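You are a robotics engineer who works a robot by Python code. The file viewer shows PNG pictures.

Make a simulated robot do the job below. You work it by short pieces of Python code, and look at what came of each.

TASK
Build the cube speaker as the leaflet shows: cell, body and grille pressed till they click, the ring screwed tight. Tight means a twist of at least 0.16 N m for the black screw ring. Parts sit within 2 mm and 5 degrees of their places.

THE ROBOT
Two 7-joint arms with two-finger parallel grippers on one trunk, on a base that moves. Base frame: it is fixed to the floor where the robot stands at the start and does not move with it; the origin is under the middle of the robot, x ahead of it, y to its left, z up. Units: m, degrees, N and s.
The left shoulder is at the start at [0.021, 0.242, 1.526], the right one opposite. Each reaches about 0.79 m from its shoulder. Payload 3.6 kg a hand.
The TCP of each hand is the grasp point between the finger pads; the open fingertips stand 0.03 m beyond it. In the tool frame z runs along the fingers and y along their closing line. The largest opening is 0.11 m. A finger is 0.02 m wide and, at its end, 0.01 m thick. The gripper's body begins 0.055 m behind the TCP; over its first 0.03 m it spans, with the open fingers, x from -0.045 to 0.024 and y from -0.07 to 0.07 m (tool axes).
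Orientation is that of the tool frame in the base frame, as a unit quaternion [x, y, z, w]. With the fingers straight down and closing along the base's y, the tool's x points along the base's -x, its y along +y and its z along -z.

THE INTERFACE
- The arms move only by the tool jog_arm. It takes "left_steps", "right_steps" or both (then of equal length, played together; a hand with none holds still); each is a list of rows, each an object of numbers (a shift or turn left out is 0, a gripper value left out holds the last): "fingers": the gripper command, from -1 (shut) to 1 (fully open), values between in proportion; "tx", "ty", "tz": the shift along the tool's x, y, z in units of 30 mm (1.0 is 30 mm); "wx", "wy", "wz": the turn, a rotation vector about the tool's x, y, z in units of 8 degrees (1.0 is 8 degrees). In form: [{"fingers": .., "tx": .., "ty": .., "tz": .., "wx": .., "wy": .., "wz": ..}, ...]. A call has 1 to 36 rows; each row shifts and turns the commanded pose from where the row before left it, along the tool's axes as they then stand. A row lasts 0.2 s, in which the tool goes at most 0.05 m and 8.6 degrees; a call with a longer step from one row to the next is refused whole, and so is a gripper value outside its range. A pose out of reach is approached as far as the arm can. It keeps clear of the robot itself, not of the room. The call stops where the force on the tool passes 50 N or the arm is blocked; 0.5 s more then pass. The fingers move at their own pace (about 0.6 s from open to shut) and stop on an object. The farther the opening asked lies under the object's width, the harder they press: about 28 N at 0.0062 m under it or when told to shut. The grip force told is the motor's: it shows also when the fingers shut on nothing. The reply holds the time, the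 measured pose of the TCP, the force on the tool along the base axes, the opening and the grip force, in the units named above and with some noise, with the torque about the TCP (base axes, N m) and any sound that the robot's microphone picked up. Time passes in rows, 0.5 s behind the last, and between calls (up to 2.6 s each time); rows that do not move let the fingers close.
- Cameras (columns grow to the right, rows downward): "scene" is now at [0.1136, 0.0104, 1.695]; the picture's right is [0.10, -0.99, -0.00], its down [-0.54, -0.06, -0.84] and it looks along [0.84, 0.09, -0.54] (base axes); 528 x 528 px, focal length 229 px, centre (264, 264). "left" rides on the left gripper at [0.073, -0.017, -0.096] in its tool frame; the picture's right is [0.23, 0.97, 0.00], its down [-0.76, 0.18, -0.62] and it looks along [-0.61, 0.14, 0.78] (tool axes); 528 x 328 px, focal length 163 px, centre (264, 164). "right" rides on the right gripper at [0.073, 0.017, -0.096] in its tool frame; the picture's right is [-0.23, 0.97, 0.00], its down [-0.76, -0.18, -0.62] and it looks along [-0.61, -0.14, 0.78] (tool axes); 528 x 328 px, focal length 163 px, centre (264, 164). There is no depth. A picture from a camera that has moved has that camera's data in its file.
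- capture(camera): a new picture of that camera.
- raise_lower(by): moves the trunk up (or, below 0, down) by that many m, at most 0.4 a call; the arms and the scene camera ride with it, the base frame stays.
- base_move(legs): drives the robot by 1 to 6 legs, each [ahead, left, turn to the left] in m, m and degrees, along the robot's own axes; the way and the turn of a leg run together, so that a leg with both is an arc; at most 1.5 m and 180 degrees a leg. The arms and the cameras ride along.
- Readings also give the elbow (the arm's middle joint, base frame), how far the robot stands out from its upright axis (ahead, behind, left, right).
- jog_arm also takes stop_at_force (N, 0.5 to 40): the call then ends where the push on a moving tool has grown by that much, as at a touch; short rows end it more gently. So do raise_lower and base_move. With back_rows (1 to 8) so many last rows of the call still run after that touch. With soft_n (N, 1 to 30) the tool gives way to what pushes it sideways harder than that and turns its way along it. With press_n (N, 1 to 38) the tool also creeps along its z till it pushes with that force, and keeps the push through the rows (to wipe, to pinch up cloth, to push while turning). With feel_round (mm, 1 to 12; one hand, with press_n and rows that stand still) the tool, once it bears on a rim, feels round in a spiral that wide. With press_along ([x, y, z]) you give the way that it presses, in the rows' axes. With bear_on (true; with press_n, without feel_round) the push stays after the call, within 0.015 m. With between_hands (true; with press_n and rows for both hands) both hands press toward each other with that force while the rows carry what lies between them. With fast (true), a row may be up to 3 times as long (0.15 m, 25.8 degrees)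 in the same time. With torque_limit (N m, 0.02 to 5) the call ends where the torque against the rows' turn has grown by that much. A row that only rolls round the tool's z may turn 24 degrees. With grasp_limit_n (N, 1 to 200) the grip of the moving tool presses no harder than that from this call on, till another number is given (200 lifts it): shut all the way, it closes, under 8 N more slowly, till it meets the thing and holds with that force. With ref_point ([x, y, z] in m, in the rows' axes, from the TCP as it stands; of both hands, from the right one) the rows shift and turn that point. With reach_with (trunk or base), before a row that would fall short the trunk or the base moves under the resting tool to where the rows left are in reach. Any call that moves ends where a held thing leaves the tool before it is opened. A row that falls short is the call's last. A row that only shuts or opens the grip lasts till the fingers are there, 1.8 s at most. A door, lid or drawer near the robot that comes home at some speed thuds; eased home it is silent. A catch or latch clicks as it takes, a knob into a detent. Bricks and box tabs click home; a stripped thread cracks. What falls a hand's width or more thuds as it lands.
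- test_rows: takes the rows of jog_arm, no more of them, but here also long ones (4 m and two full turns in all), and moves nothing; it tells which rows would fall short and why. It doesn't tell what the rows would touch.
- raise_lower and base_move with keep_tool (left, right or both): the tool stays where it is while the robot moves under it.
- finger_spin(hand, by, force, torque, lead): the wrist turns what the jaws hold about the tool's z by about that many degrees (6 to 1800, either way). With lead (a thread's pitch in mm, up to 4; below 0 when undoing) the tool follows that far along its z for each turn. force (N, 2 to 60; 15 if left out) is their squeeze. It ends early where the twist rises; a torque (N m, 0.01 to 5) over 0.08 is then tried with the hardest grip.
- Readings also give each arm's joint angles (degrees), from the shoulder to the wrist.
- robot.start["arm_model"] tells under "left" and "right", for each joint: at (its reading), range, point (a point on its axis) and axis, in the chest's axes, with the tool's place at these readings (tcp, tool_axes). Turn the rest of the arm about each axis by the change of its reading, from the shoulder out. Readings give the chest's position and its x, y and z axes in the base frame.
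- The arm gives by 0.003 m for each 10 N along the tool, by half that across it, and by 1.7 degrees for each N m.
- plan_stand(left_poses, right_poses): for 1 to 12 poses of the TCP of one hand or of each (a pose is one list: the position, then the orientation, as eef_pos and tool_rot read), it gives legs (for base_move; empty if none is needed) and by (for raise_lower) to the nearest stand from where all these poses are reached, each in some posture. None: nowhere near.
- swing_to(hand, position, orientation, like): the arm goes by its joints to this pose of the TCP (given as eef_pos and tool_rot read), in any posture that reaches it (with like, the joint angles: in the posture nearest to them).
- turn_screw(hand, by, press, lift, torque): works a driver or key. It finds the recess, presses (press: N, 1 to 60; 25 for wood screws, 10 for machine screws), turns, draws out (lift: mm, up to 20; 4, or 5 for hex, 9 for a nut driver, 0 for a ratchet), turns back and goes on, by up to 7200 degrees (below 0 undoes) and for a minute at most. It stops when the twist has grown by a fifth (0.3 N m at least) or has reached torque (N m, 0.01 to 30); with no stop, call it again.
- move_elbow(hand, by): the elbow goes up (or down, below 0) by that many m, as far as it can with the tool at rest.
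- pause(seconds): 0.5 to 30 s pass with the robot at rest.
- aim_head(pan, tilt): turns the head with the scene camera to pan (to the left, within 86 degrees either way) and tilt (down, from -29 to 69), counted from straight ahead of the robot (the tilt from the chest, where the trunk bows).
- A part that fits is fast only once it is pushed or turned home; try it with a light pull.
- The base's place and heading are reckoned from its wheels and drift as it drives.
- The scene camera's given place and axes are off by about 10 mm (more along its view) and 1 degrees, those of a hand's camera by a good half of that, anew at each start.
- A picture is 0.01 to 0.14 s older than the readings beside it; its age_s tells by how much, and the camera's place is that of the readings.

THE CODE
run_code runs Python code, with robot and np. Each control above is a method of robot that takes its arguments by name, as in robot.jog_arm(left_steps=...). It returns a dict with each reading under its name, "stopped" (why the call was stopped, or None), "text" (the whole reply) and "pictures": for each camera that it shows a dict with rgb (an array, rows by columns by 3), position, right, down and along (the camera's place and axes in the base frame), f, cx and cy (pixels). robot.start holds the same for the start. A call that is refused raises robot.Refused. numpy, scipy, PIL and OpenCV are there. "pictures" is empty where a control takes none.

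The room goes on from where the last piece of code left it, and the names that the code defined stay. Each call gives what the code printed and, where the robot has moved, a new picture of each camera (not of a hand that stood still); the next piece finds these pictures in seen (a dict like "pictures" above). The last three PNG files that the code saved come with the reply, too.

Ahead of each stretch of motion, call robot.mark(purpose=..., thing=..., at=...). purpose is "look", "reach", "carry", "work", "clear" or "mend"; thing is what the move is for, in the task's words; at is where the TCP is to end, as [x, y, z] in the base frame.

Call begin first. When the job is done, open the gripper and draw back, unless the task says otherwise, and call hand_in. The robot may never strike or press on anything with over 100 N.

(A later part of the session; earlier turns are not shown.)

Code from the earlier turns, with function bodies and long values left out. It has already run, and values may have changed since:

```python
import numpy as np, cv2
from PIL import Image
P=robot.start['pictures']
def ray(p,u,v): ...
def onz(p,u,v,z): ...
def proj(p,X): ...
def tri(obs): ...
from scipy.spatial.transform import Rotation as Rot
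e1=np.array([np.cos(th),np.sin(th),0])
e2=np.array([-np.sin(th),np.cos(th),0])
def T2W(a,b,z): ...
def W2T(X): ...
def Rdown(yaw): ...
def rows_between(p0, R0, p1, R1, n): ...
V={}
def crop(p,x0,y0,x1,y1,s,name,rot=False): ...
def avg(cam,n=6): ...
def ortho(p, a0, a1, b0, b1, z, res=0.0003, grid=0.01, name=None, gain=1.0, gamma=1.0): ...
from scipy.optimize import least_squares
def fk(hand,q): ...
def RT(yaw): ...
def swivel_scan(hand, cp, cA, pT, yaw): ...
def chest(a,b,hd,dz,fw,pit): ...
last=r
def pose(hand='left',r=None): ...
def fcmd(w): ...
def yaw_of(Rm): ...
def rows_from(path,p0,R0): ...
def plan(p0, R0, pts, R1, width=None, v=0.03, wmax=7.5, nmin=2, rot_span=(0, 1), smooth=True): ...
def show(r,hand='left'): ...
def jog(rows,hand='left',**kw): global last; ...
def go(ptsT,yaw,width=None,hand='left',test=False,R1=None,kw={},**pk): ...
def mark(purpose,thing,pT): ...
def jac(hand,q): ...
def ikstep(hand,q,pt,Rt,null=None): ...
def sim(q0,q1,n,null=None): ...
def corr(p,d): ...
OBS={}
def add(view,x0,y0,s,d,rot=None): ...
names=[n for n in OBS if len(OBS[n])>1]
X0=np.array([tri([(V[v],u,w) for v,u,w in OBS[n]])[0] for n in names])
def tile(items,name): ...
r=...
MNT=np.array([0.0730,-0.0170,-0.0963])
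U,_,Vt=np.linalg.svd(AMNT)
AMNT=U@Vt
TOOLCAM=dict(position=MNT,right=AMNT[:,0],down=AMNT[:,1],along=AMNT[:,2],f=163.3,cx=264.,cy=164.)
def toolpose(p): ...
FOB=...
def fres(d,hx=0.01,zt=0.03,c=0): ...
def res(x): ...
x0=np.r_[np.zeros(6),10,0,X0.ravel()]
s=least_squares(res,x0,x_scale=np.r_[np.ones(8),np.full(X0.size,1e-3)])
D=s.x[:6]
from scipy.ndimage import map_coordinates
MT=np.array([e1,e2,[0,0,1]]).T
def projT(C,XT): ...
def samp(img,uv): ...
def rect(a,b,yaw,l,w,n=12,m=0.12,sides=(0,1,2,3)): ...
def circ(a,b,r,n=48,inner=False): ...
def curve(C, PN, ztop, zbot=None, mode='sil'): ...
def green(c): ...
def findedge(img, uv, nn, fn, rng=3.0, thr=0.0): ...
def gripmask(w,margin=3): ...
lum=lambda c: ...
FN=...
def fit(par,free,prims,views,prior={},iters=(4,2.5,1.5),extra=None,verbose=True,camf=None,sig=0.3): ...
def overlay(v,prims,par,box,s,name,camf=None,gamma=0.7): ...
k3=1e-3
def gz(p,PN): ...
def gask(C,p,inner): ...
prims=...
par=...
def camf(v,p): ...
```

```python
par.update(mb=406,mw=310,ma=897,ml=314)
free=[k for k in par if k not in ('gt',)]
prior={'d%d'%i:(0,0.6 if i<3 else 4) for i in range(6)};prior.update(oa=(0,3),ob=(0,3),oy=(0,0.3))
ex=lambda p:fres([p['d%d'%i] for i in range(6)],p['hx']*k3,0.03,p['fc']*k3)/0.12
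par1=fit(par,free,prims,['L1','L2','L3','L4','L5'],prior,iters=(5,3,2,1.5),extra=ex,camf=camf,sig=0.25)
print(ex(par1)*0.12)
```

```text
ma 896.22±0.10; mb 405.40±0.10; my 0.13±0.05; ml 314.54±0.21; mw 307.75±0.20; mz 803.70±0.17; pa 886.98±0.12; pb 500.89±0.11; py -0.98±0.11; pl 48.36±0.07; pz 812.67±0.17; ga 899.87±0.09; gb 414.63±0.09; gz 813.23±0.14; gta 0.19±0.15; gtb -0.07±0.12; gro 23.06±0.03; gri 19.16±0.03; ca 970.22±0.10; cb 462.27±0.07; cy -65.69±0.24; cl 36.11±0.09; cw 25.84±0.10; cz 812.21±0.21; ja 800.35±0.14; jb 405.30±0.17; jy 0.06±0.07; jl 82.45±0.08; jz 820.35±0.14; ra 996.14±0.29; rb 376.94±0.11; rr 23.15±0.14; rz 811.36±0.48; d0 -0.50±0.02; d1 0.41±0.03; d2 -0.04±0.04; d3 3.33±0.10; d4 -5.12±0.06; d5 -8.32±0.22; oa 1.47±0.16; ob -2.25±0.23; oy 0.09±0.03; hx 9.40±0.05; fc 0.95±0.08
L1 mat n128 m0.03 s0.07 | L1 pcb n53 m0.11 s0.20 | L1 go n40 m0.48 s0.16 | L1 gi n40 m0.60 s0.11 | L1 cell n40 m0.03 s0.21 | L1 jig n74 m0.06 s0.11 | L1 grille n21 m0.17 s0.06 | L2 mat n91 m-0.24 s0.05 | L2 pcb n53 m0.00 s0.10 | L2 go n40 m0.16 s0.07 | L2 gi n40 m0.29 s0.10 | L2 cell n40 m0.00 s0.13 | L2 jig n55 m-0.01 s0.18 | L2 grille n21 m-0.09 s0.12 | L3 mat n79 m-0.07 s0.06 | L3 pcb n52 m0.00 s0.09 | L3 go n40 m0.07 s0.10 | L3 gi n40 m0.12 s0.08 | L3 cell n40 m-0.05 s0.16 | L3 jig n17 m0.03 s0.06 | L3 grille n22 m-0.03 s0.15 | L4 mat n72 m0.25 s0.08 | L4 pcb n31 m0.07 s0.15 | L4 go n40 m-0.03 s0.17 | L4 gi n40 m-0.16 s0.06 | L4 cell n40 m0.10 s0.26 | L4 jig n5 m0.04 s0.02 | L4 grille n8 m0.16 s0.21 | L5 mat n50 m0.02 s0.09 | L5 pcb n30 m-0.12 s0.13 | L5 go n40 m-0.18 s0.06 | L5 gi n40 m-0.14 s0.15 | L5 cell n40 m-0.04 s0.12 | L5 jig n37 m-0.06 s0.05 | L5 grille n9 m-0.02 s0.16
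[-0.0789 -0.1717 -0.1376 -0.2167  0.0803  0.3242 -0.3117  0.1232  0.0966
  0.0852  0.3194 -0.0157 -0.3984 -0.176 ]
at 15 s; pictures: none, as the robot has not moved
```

```python
def biased(prims):
    out=[]
    for nm,f,fn,thr in prims:
        def g(C,p,v,f=f,nm=nm):
            o=f(C,p,v)
            if o is None: return None
            return o[0]+p.get('b_'+nm.rstrip('0123456789'),0)*o[1],o[1],o[2]
        out.append((nm,g,fn,thr))
    return out
prims[2]=('g1',)+prims[2][1:];prims[3]=('g2',)+prims[3][1:]
primsB=biased(prims)
par2=dict(par1);bs=['b_mat','b_pcb','b_g','b_cell','b_jig','b_grille'];par2.update({b:0 for b in bs});prior.update({b:(0,0.3) for b in bs})
par2=fit(par2,free+bs,primsB,['L1','L2','L3','L4','L5'],prior,iters=(2,1.5),extra=ex,camf=camf,sig=0.2)
print(ex(par2)*0.12)
D=np.array([par2['d%d'%i] for i in range(6)])
def gcrop(p,box,s,name,gamma=0.5):
    a=np.clip(255*(np.asarray(p['rgb'],float)/255)**gamma,0,255).astype(np.uint8)
    Image.fromarray(a).crop(box).resize((int((box[2]-box[0])*s),int((box[3]-box[1])*s)),Image.BICUBIC).save(name)
gcrop(V['L5'],(0,0,130,90),9,'a.png')
```

```text
ma 896.16±0.09; mb 405.16±0.09; my 0.19±0.05; ml 315.67±0.31; mw 308.91±0.29; mz 803.72±0.16; pa 886.76±0.13; pb 500.86±0.11; py -0.91±0.09; pl 47.91±0.12; pz 812.53±0.14; ga 899.67±0.10; gb 414.56±0.08; gz 813.28±0.12; gta -0.17±0.12; gtb -0.26±0.10; gro 21.73±0.05; gri 20.49±0.05; ca 970.12±0.08; cb 462.27±0.06; cy -65.65±0.20; cl 35.99±0.17; cw 25.69±0.18; cz 812.05±0.17; ja 800.12±0.15; jb 405.02±0.16; jy 0.11±0.06; jl 82.02±0.16; jz 820.37±0.13; ra 996.15±0.24; rb 376.84±0.09; rr 22.57±0.24; rz 811.17±0.40; d0 -0.48±0.01; d1 0.41±0.03; d2 -0.08±0.04; d3 3.37±0.10; d4 -5.02±0.06; d5 -8.67±0.23; oa 1.62±0.14; ob -2.52±0.20; oy 0.12±0.02; hx 9.42±0.05; fc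 1.05±0.08; b_mat -0.24±0.05; b_pcb 0.20±0.04; b_g 1.11±0.03; b_cell 0.06±0.05; b_jig 0.20±0.05; b_grille 0.31±0.11
L1 mat n128 m0.06 s0.06 | L1 pcb n53 m0.01 s0.14 | L1 g1 n40 m0.02 s0.08 | L1 g2 n40 m0.11 s0.09 | L1 cell n40 m0.01 s0.14 | L1 jig n74 m-0.01 s0.12 | L1 grille n21 m0.06 s0.07 | L2 mat n91 m-0.21 s0.05 | L2 pcb n53 m-0.02 s0.10 | L2 g1 n40 m-0.05 s0.06 | L2 g2 n40 m0.03 s0.05 | L2 cell n40 m-0.01 s0.13 | L2 jig n56 m-0.01 s0.15 | L2 grille n21 m-0.10 s0.14 | L3 mat n79 m-0.08 s0.05 | L3 pcb n52 m-0.00 s0.07 | L3 g1 n40 m0.01 s0.06 | L3 g2 n40 m0.00 s0.06 | L3 cell n40 m-0.05 s0.16 | L3 jig n17 m0.07 s0.09 | L3 grille n22 m-0.01 s0.14 | L4 mat n72 m0.24 s0.07 | L4 pcb n31 m0.11 s0.24 | L4 g1 n40 m0.07 s0.11 | L4 g2 n40 m-0.07 s0.13 | L4 cell n40 m0.10 s0.29 | L4 jig n5 m0.05 s0.02 | L4 grille n8 m0.19 s0.19 | L5 mat n50 m0.03 s0.07 | L5 pcb n30 m-0.04 s0.13 | L5 g1 n40 m-0.13 s0.09 | L5 g2 n40 m-0.04 s0.13 | L5 cell n40 m-0.02 s0.10 | L5 jig n37 m-0.04 s0.08 | L5 grille n9 m0.07 s0.11
[-0.0239 -0.2051 -0.0993 -0.2578  0.052   0.3669 -0.3411  0.1585  0.0623
  0.0605  0.3608  0.0186 -0.3645 -0.1507]
at 15 s; pictures: a.png
```

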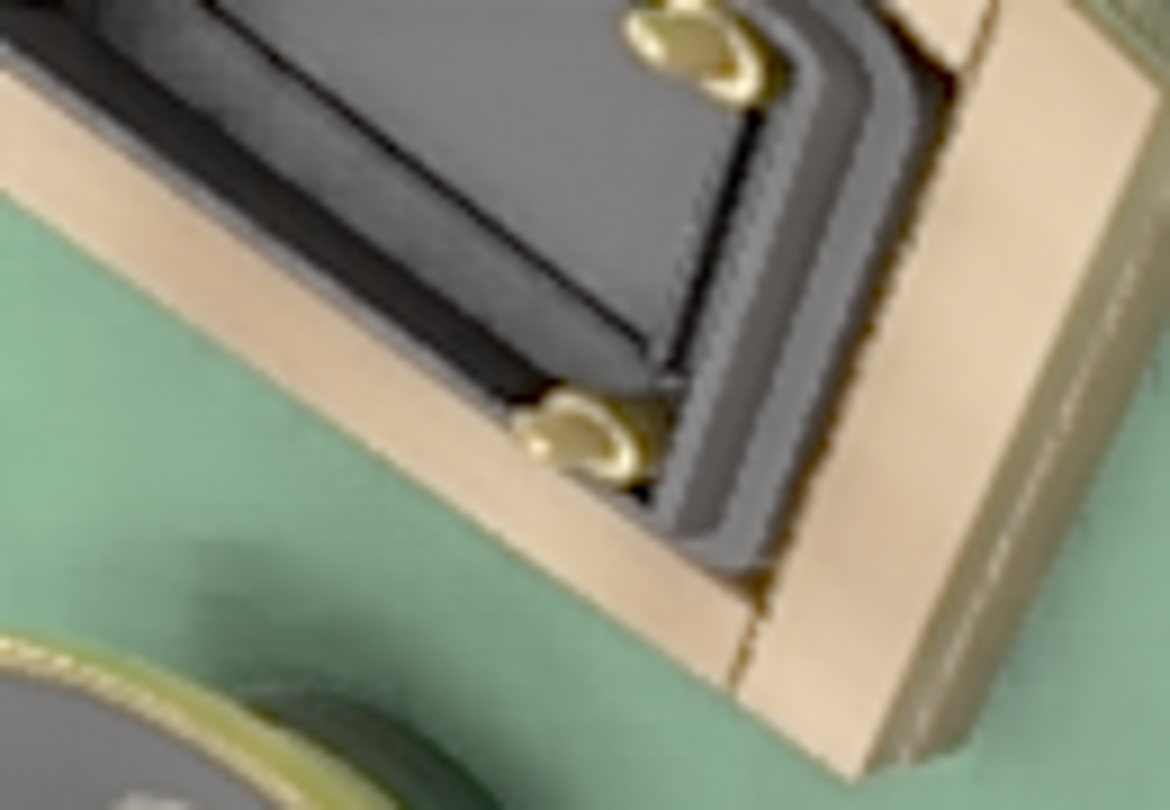

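```python
C2=camf('L2',par2);C5=camf('L5',par2)
def l2(a,b): return proj(V['L2'],T2W(a,b,0.80))
for n,(ab,xy) in dict(postR=((.8272,.385),(583,437)),pinR=((.8272,.385),(530,437)),postL=((.827,.4272),(705,52)),pinL=((.827,.4272),(648,36)),ribR=((.8248,.391),(660,362)),lipoutR=((.8335,.3785),(672,530)),lipbaseR=((.8335,.3785),(715,535)),ledgeR=((.8365,.376),(748,573)),jigin=((.8385,.3738),(765,605))).items():
    X,e=tri([(C2,*l2(*ab)),(C5,xy[0]/9,xy[1]/9)]);print(n,W2T(X),e)
ortho(C2,0.755,0.845,0.36,0.45,0.822,0.0001,0.01,'a.png',gain=1.3,gamma=0.6);
```

```text
postR [0.8193 0.3858 0.8283] [0.0004, 0.0004]
pinR [0.8191 0.3858 0.8329] [0.0005, 0.0005]
postL [0.819  0.4243 0.8277] [0.0002, 0.0002]
pinL [0.8186 0.4239 0.8317] [0.0006, 0.0006]
ribR [0.8173 0.3915 0.8195] [0.0004, 0.0004]
lipoutR [0.8249 0.3801 0.8248] [0.0008, 0.0008]
lipbaseR [0.8254 0.3799 0.8208] [0.0005, 0.0005]
ledgeR [0.8282 0.3776 0.8199] [0.0007, 0.0007]
jigin [0.8301 0.3756 0.8198] [0.0007, 0.0007]
at 15 s; pictures: a.png
```

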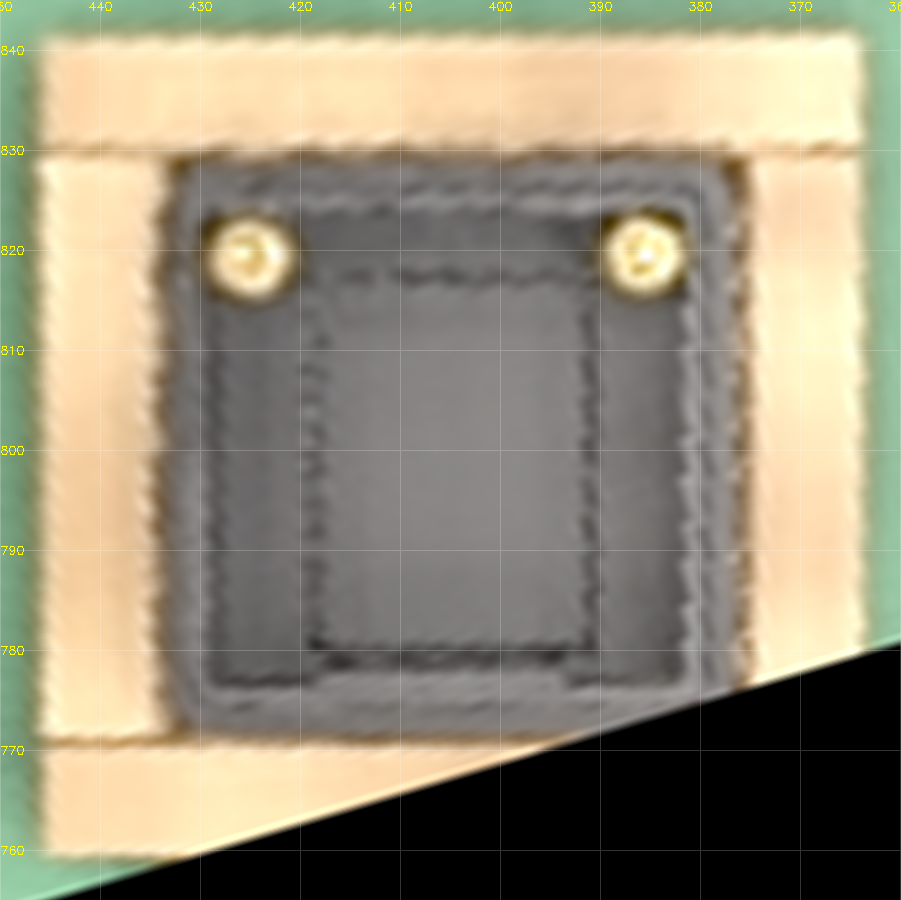

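```python
_pose_reading=pose
def pose(hand='left',r=None):
    if r is not None or hand!='left': return _pose_reading(hand,r)
    return toolpose(robot.capture(camera='left')['pictures']['left'])
def where():
    p,Rm=pose();z=Rm.apply([0,0,1]);print('   cam-T',(W2T(p)*1000).round(2),'yaw %.2f tilt(a,b) %.2f %.2f'%(yaw_of(Rm),np.degrees(z@e1),np.degrees(z@e2)));return W2T(p)
def snap(name,n=4):
    V[name]=avg('left',n);V[name]['w']=last['left_gripper_width'];V[name]['r']=last;return V[name]
where()
mark('reach','cell',(0.9701,0.4623,0.8385))
go([(0.9701,0.4623,0.862),(0.9701,0.4623,0.8385)],-65.65,0.04,v=0.015,rot_span=(0,0.6))
where();snap('L6')
overlay('L6',[primsB[i] for i in (1,2,3,4,5)],par2,(100,0,380,210),4,'a.png');
```

```text
cam-T [979.77 456.38 894.06] yaw -55.03 tilt(a,b) 0.06 0.24
t 16.8 stopped: None | T [0.9713 0.4629 0.838 ] yaw -65.55 tilt(a,b) 0.03 0.11 | F [ 0.2 -0.3  0. ] M [-0.02 -0.02 -0.01] | w 0.0401 g 0.0
   q [27.2, 16.9, -16.2, 68.1, 55.8, -107.3, -26.6] elbow [0.6863 0.4756 1.0631] chest [0.5336 0.1412 1.3278]
   >> left joints allow a turn about the tool's z of: [150.0, -230.0]
   cam-T [970.78 462.38 838.4 ] yaw -65.47 tilt(a,b) 0.17 0.13
at 17 s; pictures: scene, left, a.png
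```

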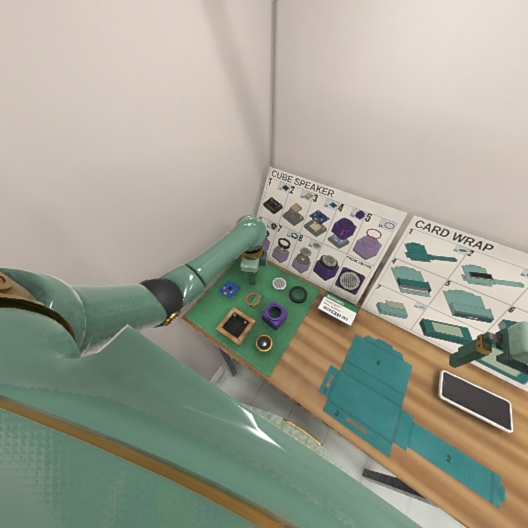

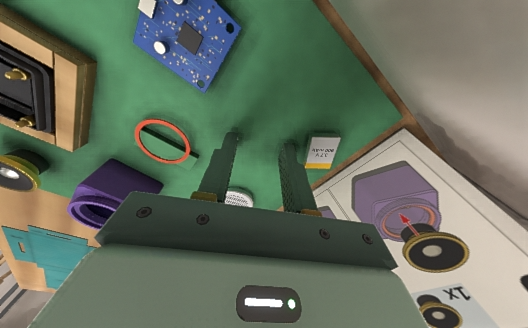

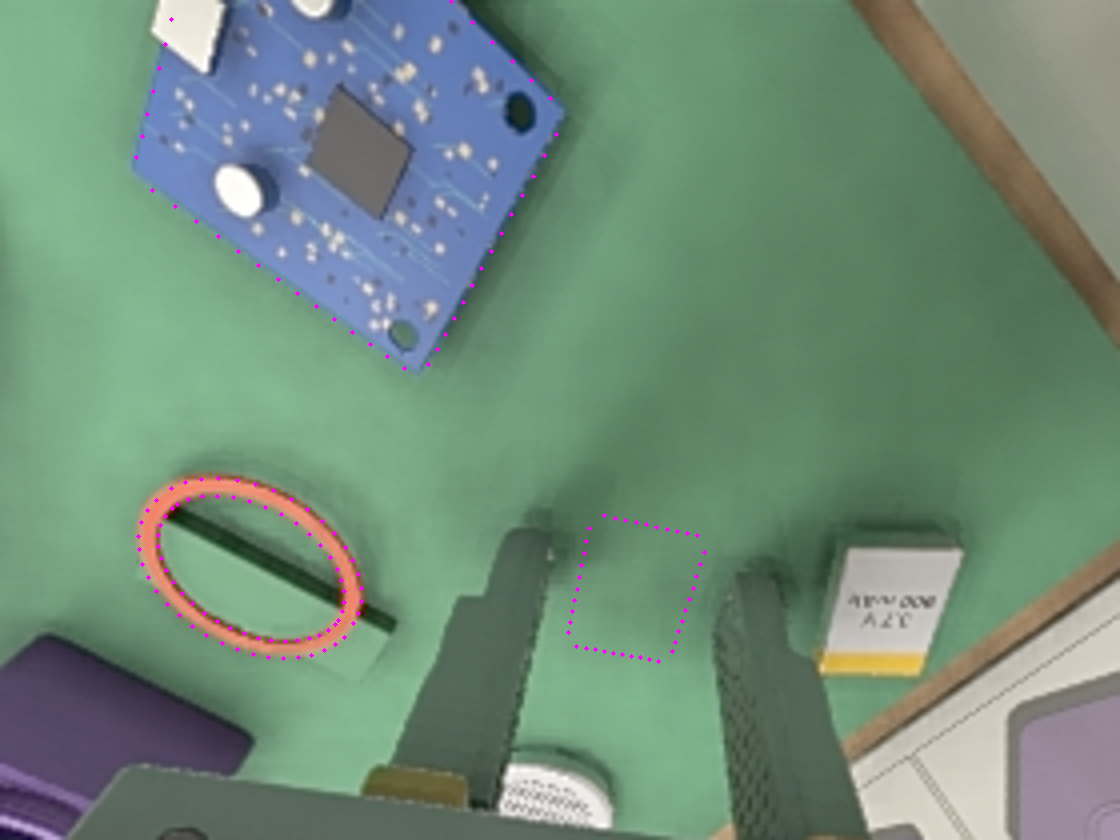

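```python
C6=corr(V['L6'],D)
cs=np.array([W2T(onz(C6,100+x/4,y/4,0.812)) for x,y in [(846,547),(962,548),(921,675),(820,672)]]);print(cs,cs.mean(0))
ax=(cs[2]+cs[3]-cs[0]-cs[1])/2;print(np.degrees(np.arctan2(ax[1],ax[0])),np.linalg.norm(ax))
par3=dict(par2);par3.update(ca=cs.mean(0)[0]*1e3,cb=cs.mean(0)[1]*1e3,cy=np.degrees(np.arctan2(ax[1],ax[0])))
snap('L6')
par3=fit(par3,['ca','cb','cy','cl','cw'],[primsB[4]],['L6'],iters=(3,2,1.5))
V['S6']=avg('scene');crop(V['S6'],200,200,330,330,8,'b.png')
print(last['text'])
ortho(C6,0.92,1.1,0.40,0.6,0.812,0.0002,0.01,'a.png');
```

```text
[[0.9996 0.5008 0.812 ]
 [1.0201 0.5163 0.812 ]
 [1.0431 0.4875 0.812 ]
 [1.0218 0.4723 0.812 ]] [1.0211 0.4942 0.812 ]
-51.72207789728705 0.03648691589529766
ca 1021.52±0.09; cb 494.05±0.09; cy -53.63±0.45; cl 36.15±0.20; cw 25.49±0.15
L6 cell n33 m-0.01 s0.08
time: 16.8
left_eef_pos: [1.0708, -0.1054, 0.838]
left_tool_rot: [0.747, 0.665, 0.001, 0.0]
left_wrist_force: [0.0, -0.4, 0.0]
left_wrist_torque: [-0.03, -0.01, -0.01]
left_gripper_width: 0.0401
left_finger_force: 0.0
left_joint angles: [27.2, 16.9, -16.2, 68.1, 55.8, -107.3, -26.6]
left_elbow: [0.8333, 0.0528, 1.0631]
right_eef_pos: [0.7223, -0.5296, 1.0709]
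right_tool_rot: [0.24, 0.971, 0.001, 0.0]
right_wrist_force: [-0.9, 0.7, -0.3]
right_wrist_torque: [0.01, 0.01, -0.02]
right_gripper_width: 0.1098
right_finger_force: 0.1
right_joint angles: [53.5, 54.0, -56.4, 125.0, 117.7, -128.3, 108.2]
right_elbow: [0.4725, -0.6684, 1.2091]
left joints allow a turn about the tool's z of: [150.0, -230.0]
trunk travel left (down, up): [-0.44, 0.323]
robot x, y, heading: [0.515, -0.1441, -27.9]
stands out: [0.535, 0.327, 0.389, 0.552]
chest position: [0.5298, -0.1547, 1.3278]
chest axes: [[0.8834, -0.4657, -0.0518], [0.4663, 0.8846, 0.0], [0.0458, -0.0242, 0.9987]]
head pan, tilt: [30.0, 51.9]
at 17 s; pictures: b.png, a.png
```

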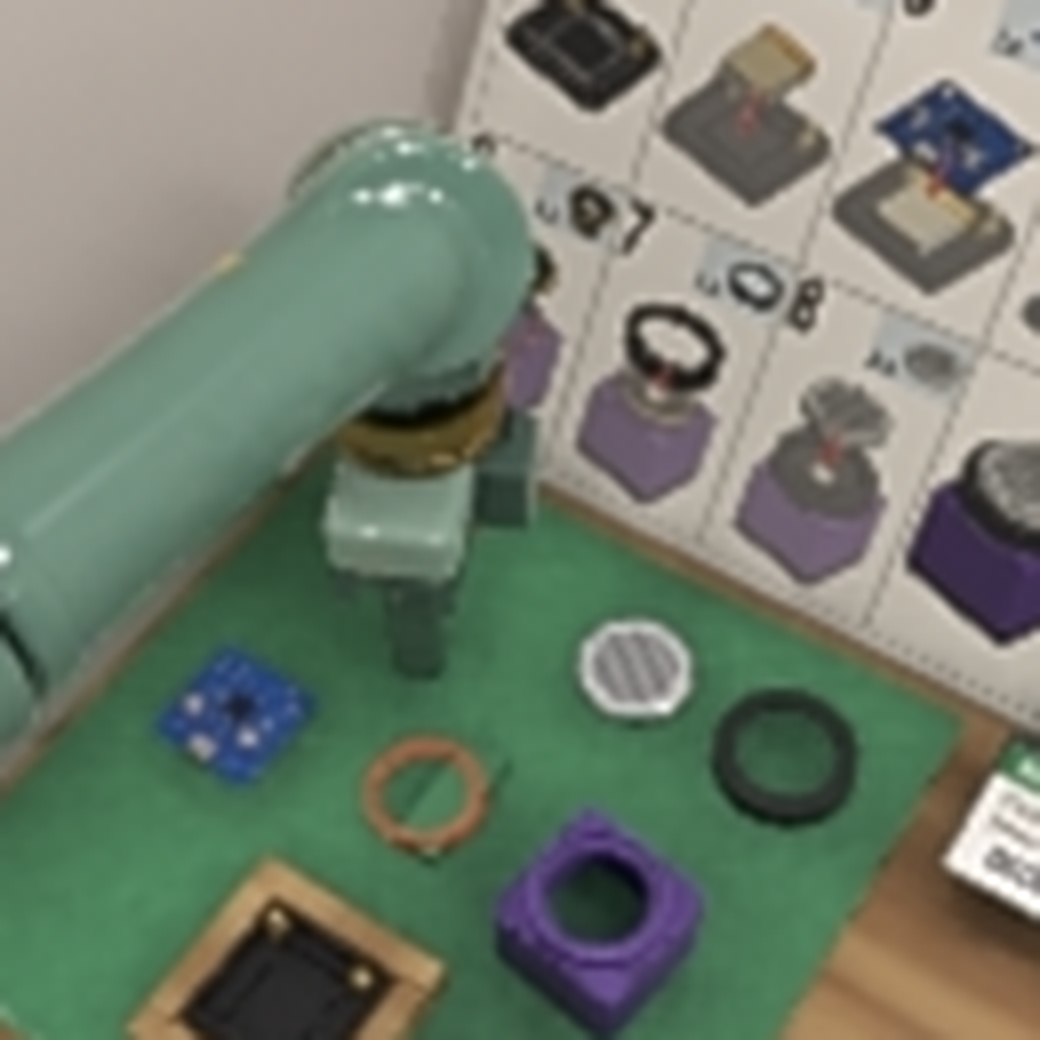

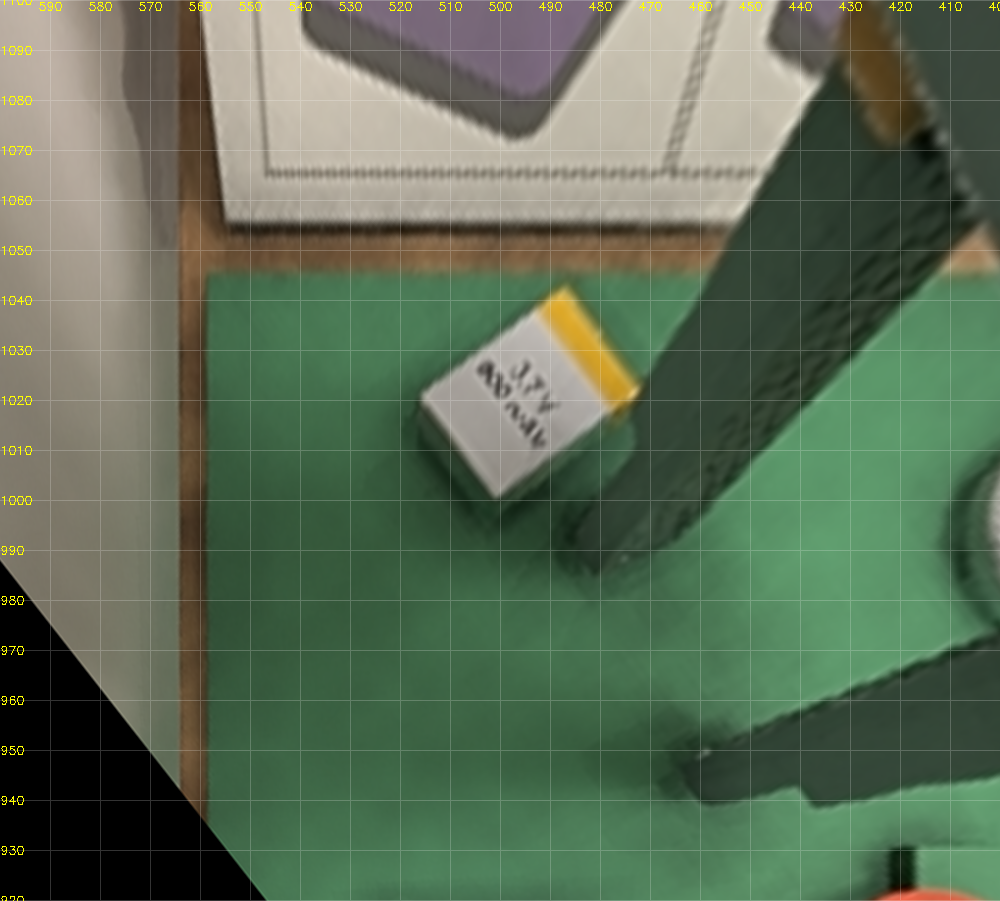

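```python
C0=corr(P['left'],D)
crop(P['left'],190,0,360,200,5.5,'a.png')
# leaflet plane from features in L3..L6
gcrop(V['L6'],(300,100,528,328),5,'b.png',0.9)
gcrop(V['L5'],(300,100,528,328),5,'c.png',0.9)
```

```text
at 17 s; pictures: a.png, b.png, c.png
```

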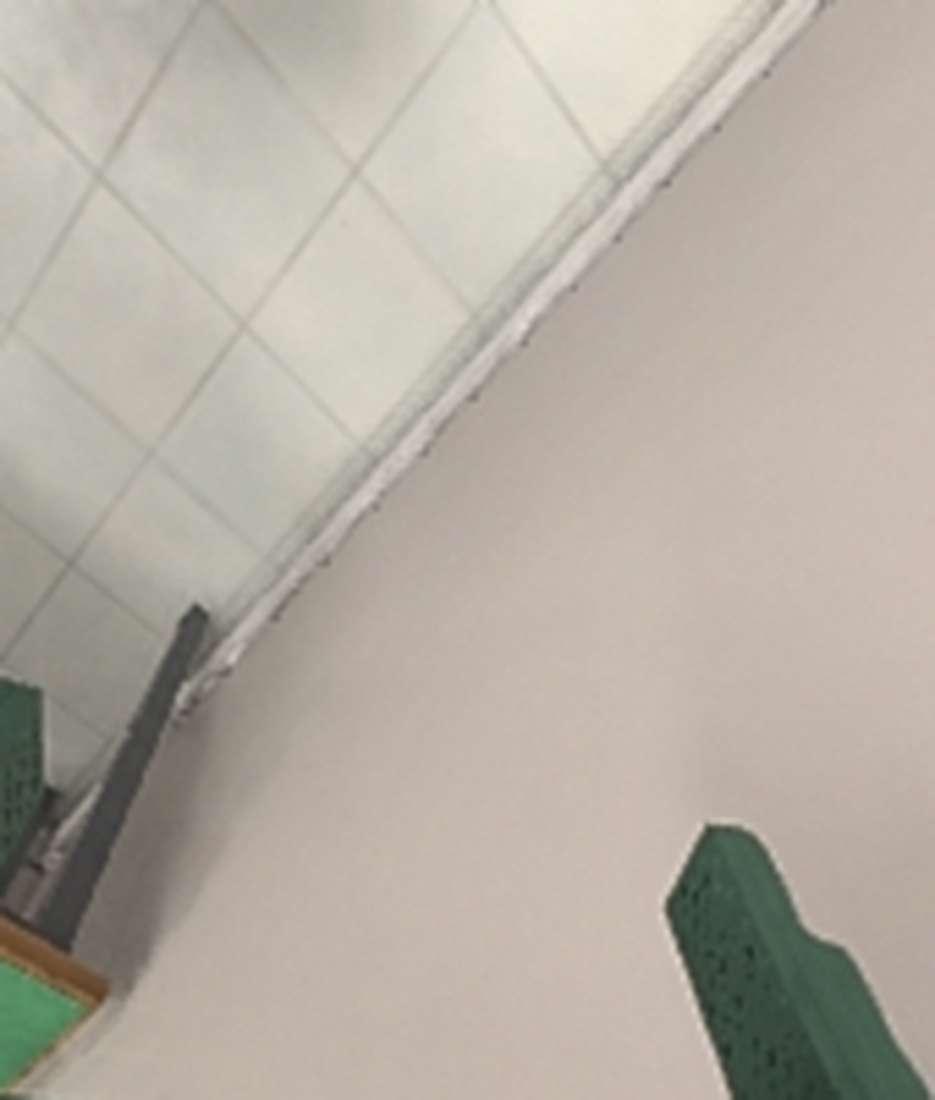

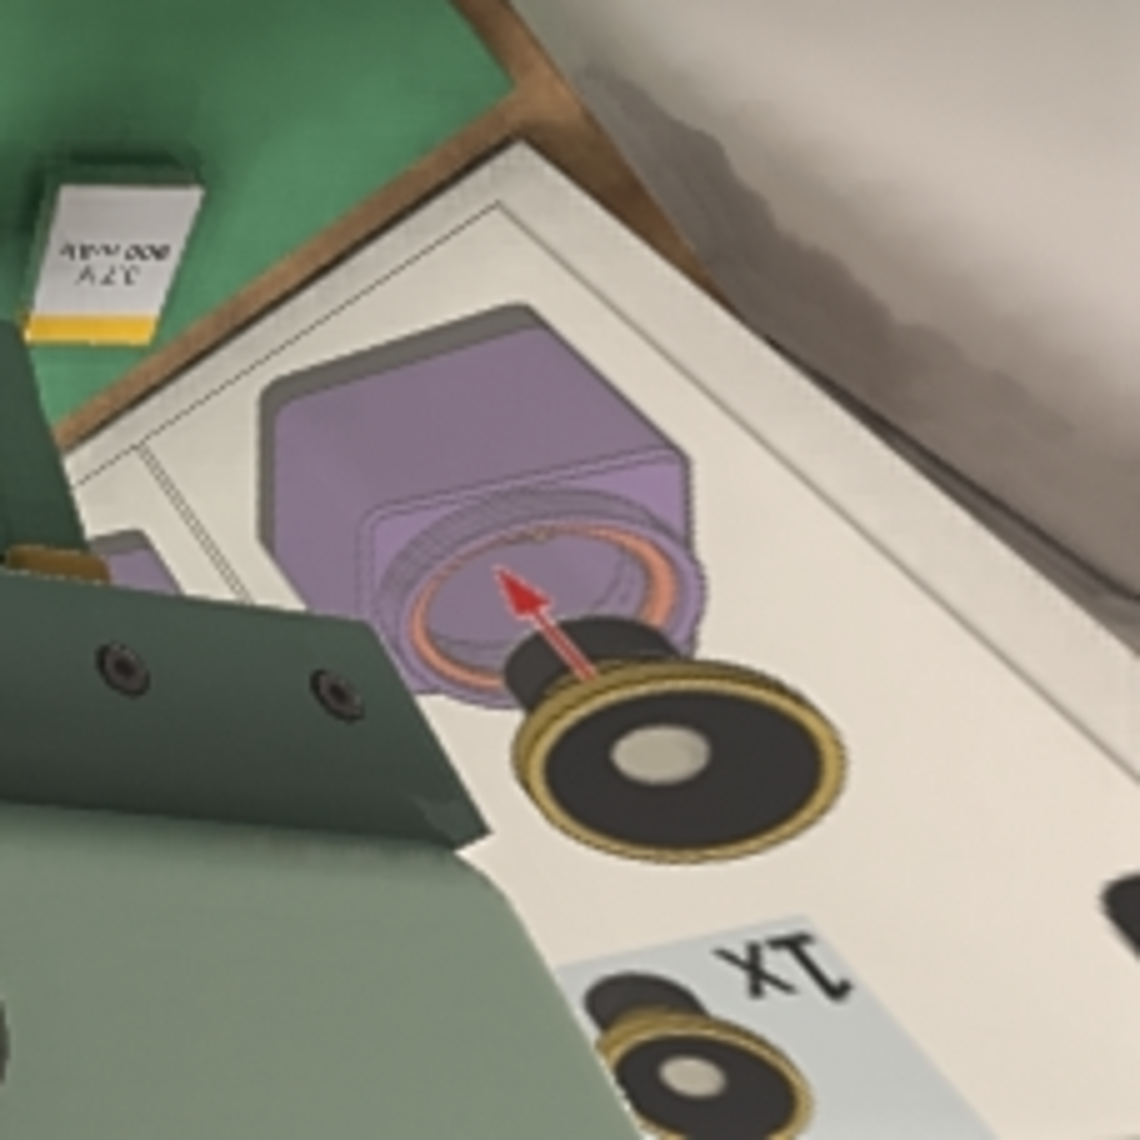

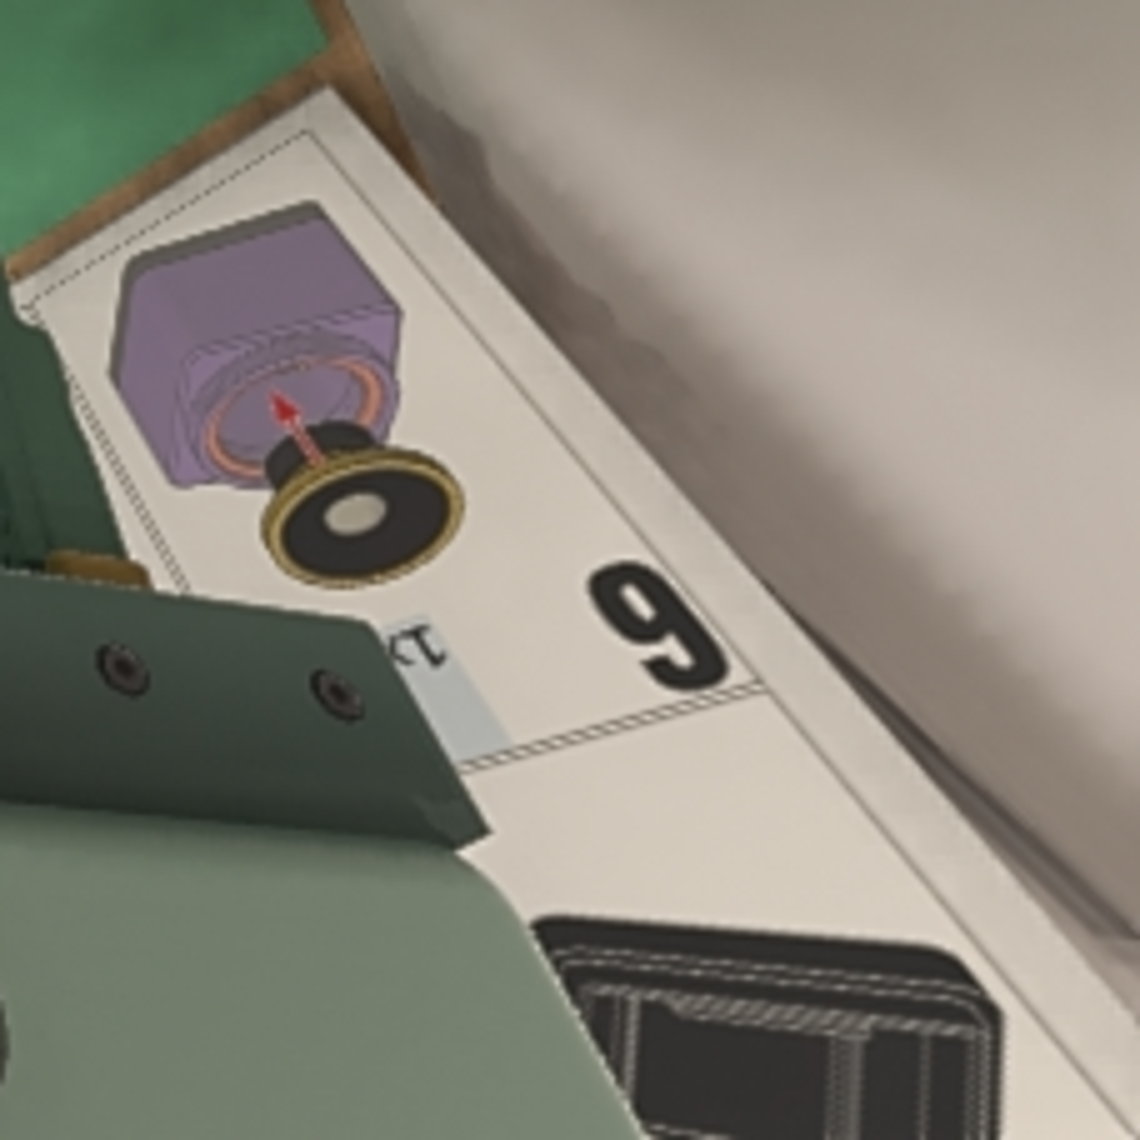

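```python
C5=corr(V['L5'],D)
f6=lambda x,y:(C6,300+x/5,100+y/5);f5=lambda x,y:(C5,300+x/5,100+y/5)
LP=[]
for a,b in (((520,140),(330,87)),((497,568),(274,391)),((808,918),(427,615)),((660,753),(357,513)),((499,202),(308,129))):
    X,e=tri([f6(*a),f5(*b)]);print(W2T(X),e);LP.append(W2T(X))
LP=np.array(LP);k=np.polyfit(LP[:,2],LP[:,0],1);print('leaflet a=',k,np.degrees(np.arctan(k[0])))
for ob in (f6(1140,597),f6(900,435),f5(1135,935),f5(900,722)):
    o,d=ray(*ob);o=W2T(o);d=W2T(d);print('corner',o,[(a,round(o[1]+d[1]*(a-o[0])/d[0],4),round(o[2]+d[2]*(a-o[0])/d[0],3)) for a in (1.2,1.25,1.3)])
print('skirting top/wall',[W2T(onz(C0,190+x/5.5,y/5.5,0.08)) for x,y in ((825,5),(620,238),(430,452),(278,617))])
print('skirting foot',[W2T(onz(C0,190+x/5.5,y/5.5,0.0)) for x,y in ((785,3),(622,180),(380,455))])
print('table corner',W2T(onz(C0,190+105/5.5,998/5.5,0.803)),'mat corner',W2T(onz(C0,1030/5,60+613/5,0.8037)))
print('now: mat left',par2['mb']+par2['mw']/2,'near',par2['ma']-par2['ml']/2)
# gripper body corner rays in tool frame
CT=corr(TOOLCAM,D)
for uv in ((300+490/5,100+832/5),(300+372/5,100+622/5),(97,239),(133,192)):
    o,d=ray(CT,*uv);print([ (o+d*(x-o[0])/d[0]).round(4) for x in (0.024,0.02)])
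```

```text
[1.0631 0.5558 0.8048] [0.0004, 0.0004]
[1.0908 0.507  0.856 ] [0.0, 0.0]
[1.1159 0.5079 0.9031] [0.0004, 0.0004]
[1.1049 0.5074 0.8835] [0.0002, 0.0002]
[1.0644 0.5464 0.8127] [0.0005, 0.0005]
leaflet a= [0.5512 0.6182] 28.864859495871375
corner [0.9217 0.5309 0.9384] [(1.2, np.float64(0.5758), np.float64(0.855)), (1.25, np.float64(0.5839), np.float64(0.839)), (1.3, np.float64(0.5919), np.float64(0.824))]
corner [0.9217 0.5309 0.9384] [(1.2, np.float64(0.5746), np.float64(0.813)), (1.25, np.float64(0.5825), np.float64(0.79)), (1.3, np.float64(0.5903), np.float64(0.768))]
corner [0.9192 0.5148 0.9942] [(1.2, np.float64(0.5718), np.float64(0.953)), (1.25, np.float64(0.5819), np.float64(0.945)), (1.3, np.float64(0.5921), np.float64(0.938))]
corner [0.9192 0.5148 0.9942] [(1.2, np.float64(0.57), np.float64(0.916)), (1.25, np.float64(0.5799), np.float64(0.902)), (1.3, np.float64(0.5897), np.float64(0.888))]
skirting top/wall [array([-0.1746,  0.5874,  0.08  ]), array([0.0736, 0.5927, 0.08  ]), array([0.368 , 0.5974, 0.08  ]), array([0.6616, 0.5965, 0.08  ])]
skirting foot [array([-0.1713,  0.5701,  0.    ]), array([0.0317, 0.5655, 0.    ]), array([0.4278, 0.5668, 0.    ])]
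table corner [0.7127 0.5676 0.803 ] mat corner [0.727  0.5617 0.8037]
now: mat left 559.6158501848688 near 738.3225947360582
[array([ 0.024 ,  0.0539, -0.075 ]), array([ 0.02  ,  0.0586, -0.0733])]
[array([ 0.024 ,  0.0542, -0.0565]), array([ 0.02  ,  0.059 , -0.0536])]
[array([ 0.024 , -0.0533, -0.0757]), array([ 0.02  , -0.0559, -0.0741])]
[array([ 0.024 , -0.0539, -0.0573]), array([ 0.02  , -0.0565, -0.0543])]
at 17 s; pictures: none, as the robot has not moved
```

```python
ca,cb=1.0215+0.002*0.593,0.49405-0.002*0.805
pts_=[(0.972,0.463,0.853),(0.98,0.468,0.858),(ca-0.008,cb-0.005,0.858),(ca,cb,0.852),(ca,cb,0.8385)]
go(pts_,-51,0.04,test=True,v=0.018)
mark('mend','cell',(ca,cb,0.8385))
go(pts_,-51,0.04,v=0.018,rot_span=(0.15,0.7))
where();snap('L7')
overlay('L7',[primsB[i] for i in (1,4)],par3,(180,60,340,200),7,'a.png');
```

```text
7 every row is in reach
t 18.6 stopped: None | T [1.0223 0.4932 0.8373] yaw -51.36 tilt(a,b) -0.27 -0.19 | F [-0.2 -0.1 -0.3] M [ 0.03  0.02 -0.01] | w 0.0401 g 0.1
   q [41.0, 14.7, -15.9, 44.1, 50.8, -96.4, -25.3] elbow [0.7433 0.467  1.1017] chest [0.5335 0.1413 1.3278]
   >> left joints allow a turn about the tool's z of: [150.0, -230.0]
   cam-T [1022.18  494.43  837.34] yaw -51.44 tilt(a,b) -0.34 -0.10
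at 19 s; pictures: scene, left, a.png
```

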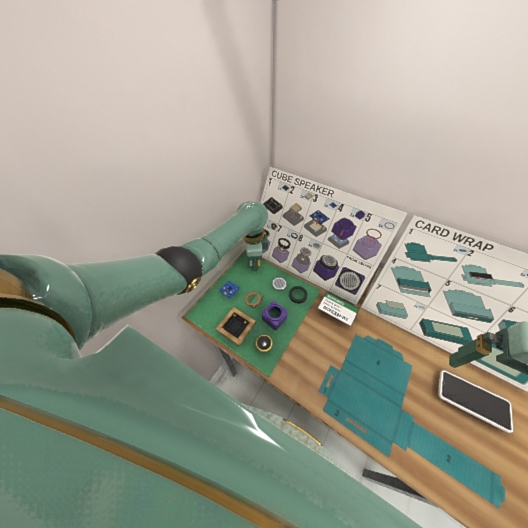

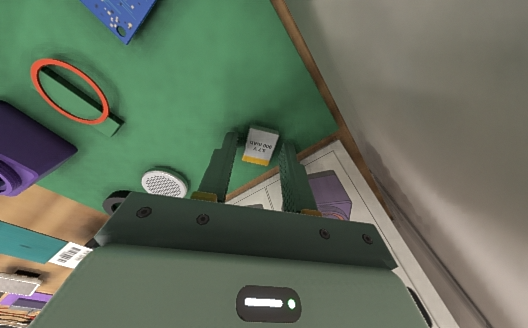

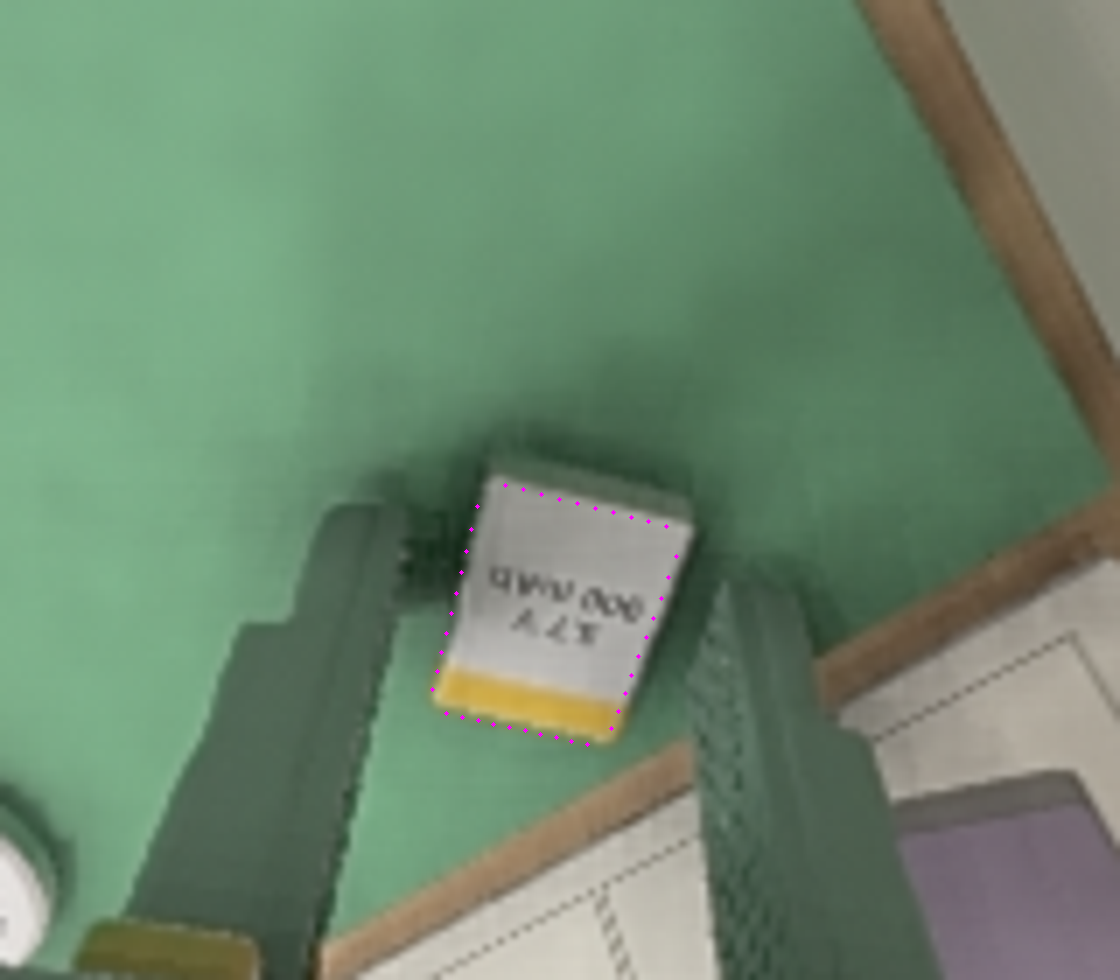

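```python
p7=fit(dict(par3,cl=36,cw=25.7),['ca','cb','cy','cz'],[primsB[4]],['L7'],iters=(2,1.5))
mark('reach','cell',(ca,cb,0.8385))
r=jog([dict(tz=-0.001/0.03,fingers=fcmd(0.034)),dict(fingers=-1.0),dict(fingers=-1.0)],grasp_limit_n=14)
where();snap('L8')
# cell in the tool frame
def toolview(name):
    # a pseudo-view whose world is the tool frame laid as table frame (a=-x, b=y, z=-z)
    Rt=RT(0);C=corr(TOOLCAM,D);q=dict(C)
    q['position']=Rt.apply(C['position'])
    for a in('right','down','along'): q[a]=Rt.apply(C[a])
    return q
TV=toolview(None);tcam=lambda v,p:TV
ph=fit(dict(par3,ca=-2,cb=0,cy=0,cz=-26.3,cl=36,cw=25.7),['ca','cb','cy','cz'],[primsB[4]],['L8'],iters=(3,2,1.5),camf=tcam)
overlay('L8',[primsB[4]],ph,(200,100,320,200),9,'a.png',tcam);
```

```text
ca 1021.58±0.21; cb 495.19±0.18; cy -53.44±0.35; cz 811.81±0.41
L7 cell n40 m-0.02 s0.13
t 19.8 stopped: None | T [1.0222 0.4921 0.8388] yaw -51.20 tilt(a,b) -0.36 -0.05 | F [0.3 0.8 1.4] M [ 0.01 -0.01  0.01] | w 0.0252 g 12.4
   q [40.8, 14.7, -15.8, 44.8, 50.9, -97.0, -24.8] elbow [0.7434 0.4673 1.1029] chest [0.5335 0.1413 1.3278]
   >> left joints allow a turn about the tool's z of: [150.0, -230.0]
   cam-T [1021.28  492.71  838.99] yaw -51.31 tilt(a,b) -0.37 0.04
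Traceback (most recent call last):
  File "code34", line 14, in <module>
    ph=fit(dict(par3,ca=-2,cb=0,cy=0,cz=-26.3,cl=36,cw=25.7),['ca','cb','cy','cz'],[primsB[4]],['L8'],iters=(3,2,1.5),camf=tcam)
  File "code25", line 67, in fit
    s=least_squares(rs,[par[k] for k in free],x_scale='jac',diff_step=None,max_nfev=25);par.update(zip(free,s.x))
  File "code25", line 65, in rs
    o=np.concatenate(o);o=np.sign(o)*np.sqrt(2*np.log1p(o**2/2))
ValueError: need at least one array to concatenate
at 20 s; pictures: scene, left
```

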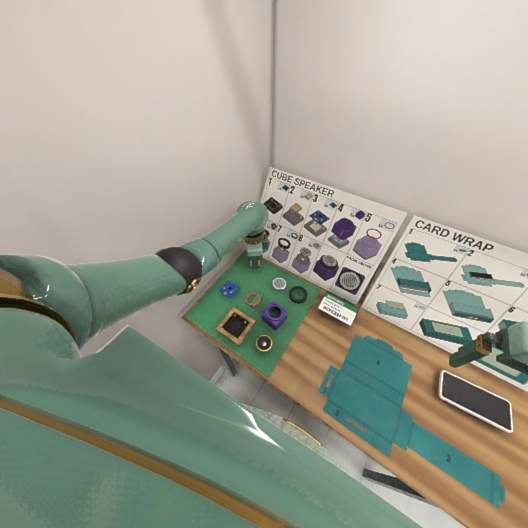

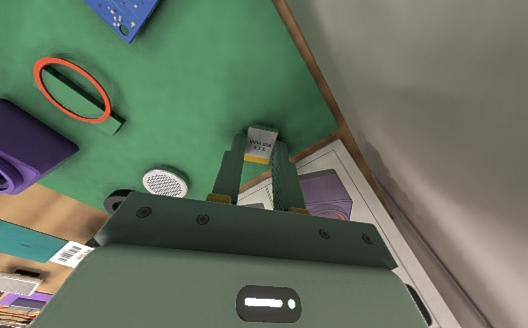

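```python
def setthr(pr,t): return (pr[0],pr[1],pr[2],t)
_gm=gripmask
def gripmask(w,margin=1): return _gm(w,margin)
cellp=setthr(primsB[4],10)
ph=fit(dict(par3,ca=-2,cb=0,cy=0,cz=-26.8,cl=36,cw=25.7),['ca','cb','cy','cz'],[cellp],['L8'],iters=(3,2,1.5),camf=tcam,prior=dict(cb=(0,0.3),cy=(0,0.5)))
overlay('L8',[cellp],ph,(200,100,320,200),9,'a.png',tcam);
# per-view pose offsets against static things
def camoff(v,p):
    C=corr(V[v],D);C['position']=C['position']+T2W(p['ta']*k3,p['tb']*k3,p['tz']*k3)
    Rr=Rot.from_rotvec(np.radians(T2W(p['wa'],p['wb'],p['wz'])))
    for a in('right','down','along'): C[a]=Rr.apply(C[a])
    return C
Z6=dict(ta=0,tb=0,tz=0,wa=0,wb=0,wz=0);PR6=dict(ta=(0,1),tb=(0,1),tz=(0,1),wa=(0,.1),wb=(0,.1),wz=(0,.1))
stat=[setthr(primsB[i],10) for i in (0,1,2,3,5,6)]
for v in ('L3','L4','L5','L6','L7','L8'):
    q=fit(dict(par2,**Z6),list(Z6),stat,[v],prior=PR6,iters=(2,1.5),camf=camoff,verbose=False)
    pc=W2T(toolpose(V[v])[0])*1e3
    print(v,np.array([q[k] for k in Z6]).round(2),'eef-cam',(W2T(np.array(V[v]['r']['left_eef_pos']))*1e3-pc).round(2) if 'r' in V[v] else '')
```

```text
ca -1.65±0.33; cb -0.26±0.18; cy 0.24±0.39; cz -26.37±0.54
L8 cell n21 m0.01 s0.15
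L3 [ 0.01 -0.05  0.33  0.01 -0.    0.03] eef-cam 
L4 [ 0.03 -0.19 -0.71 -0.    0.05  0.01] eef-cam [ 0.57 -1.02 -1.32]
L5 [ 0.32 -0.03 -0.02  0.02  0.07  0.  ] eef-cam [ 1.21  0.15 -0.16]
L6 [ 1.03 -0.33 -0.04 -0.06  0.29 -0.08] eef-cam [ 0.55  0.48 -0.4 ]
L7 [ 0.24 -1.29  0.16 -0.06  0.17 -0.06] eef-cam [ 0.08 -1.2  -0.04]
L8 [ 0.79 -0.52 -0.14 -0.11  0.17 -0.07] eef-cam [ 0.93 -0.57 -0.19]
at 20 s; pictures: a.png
```

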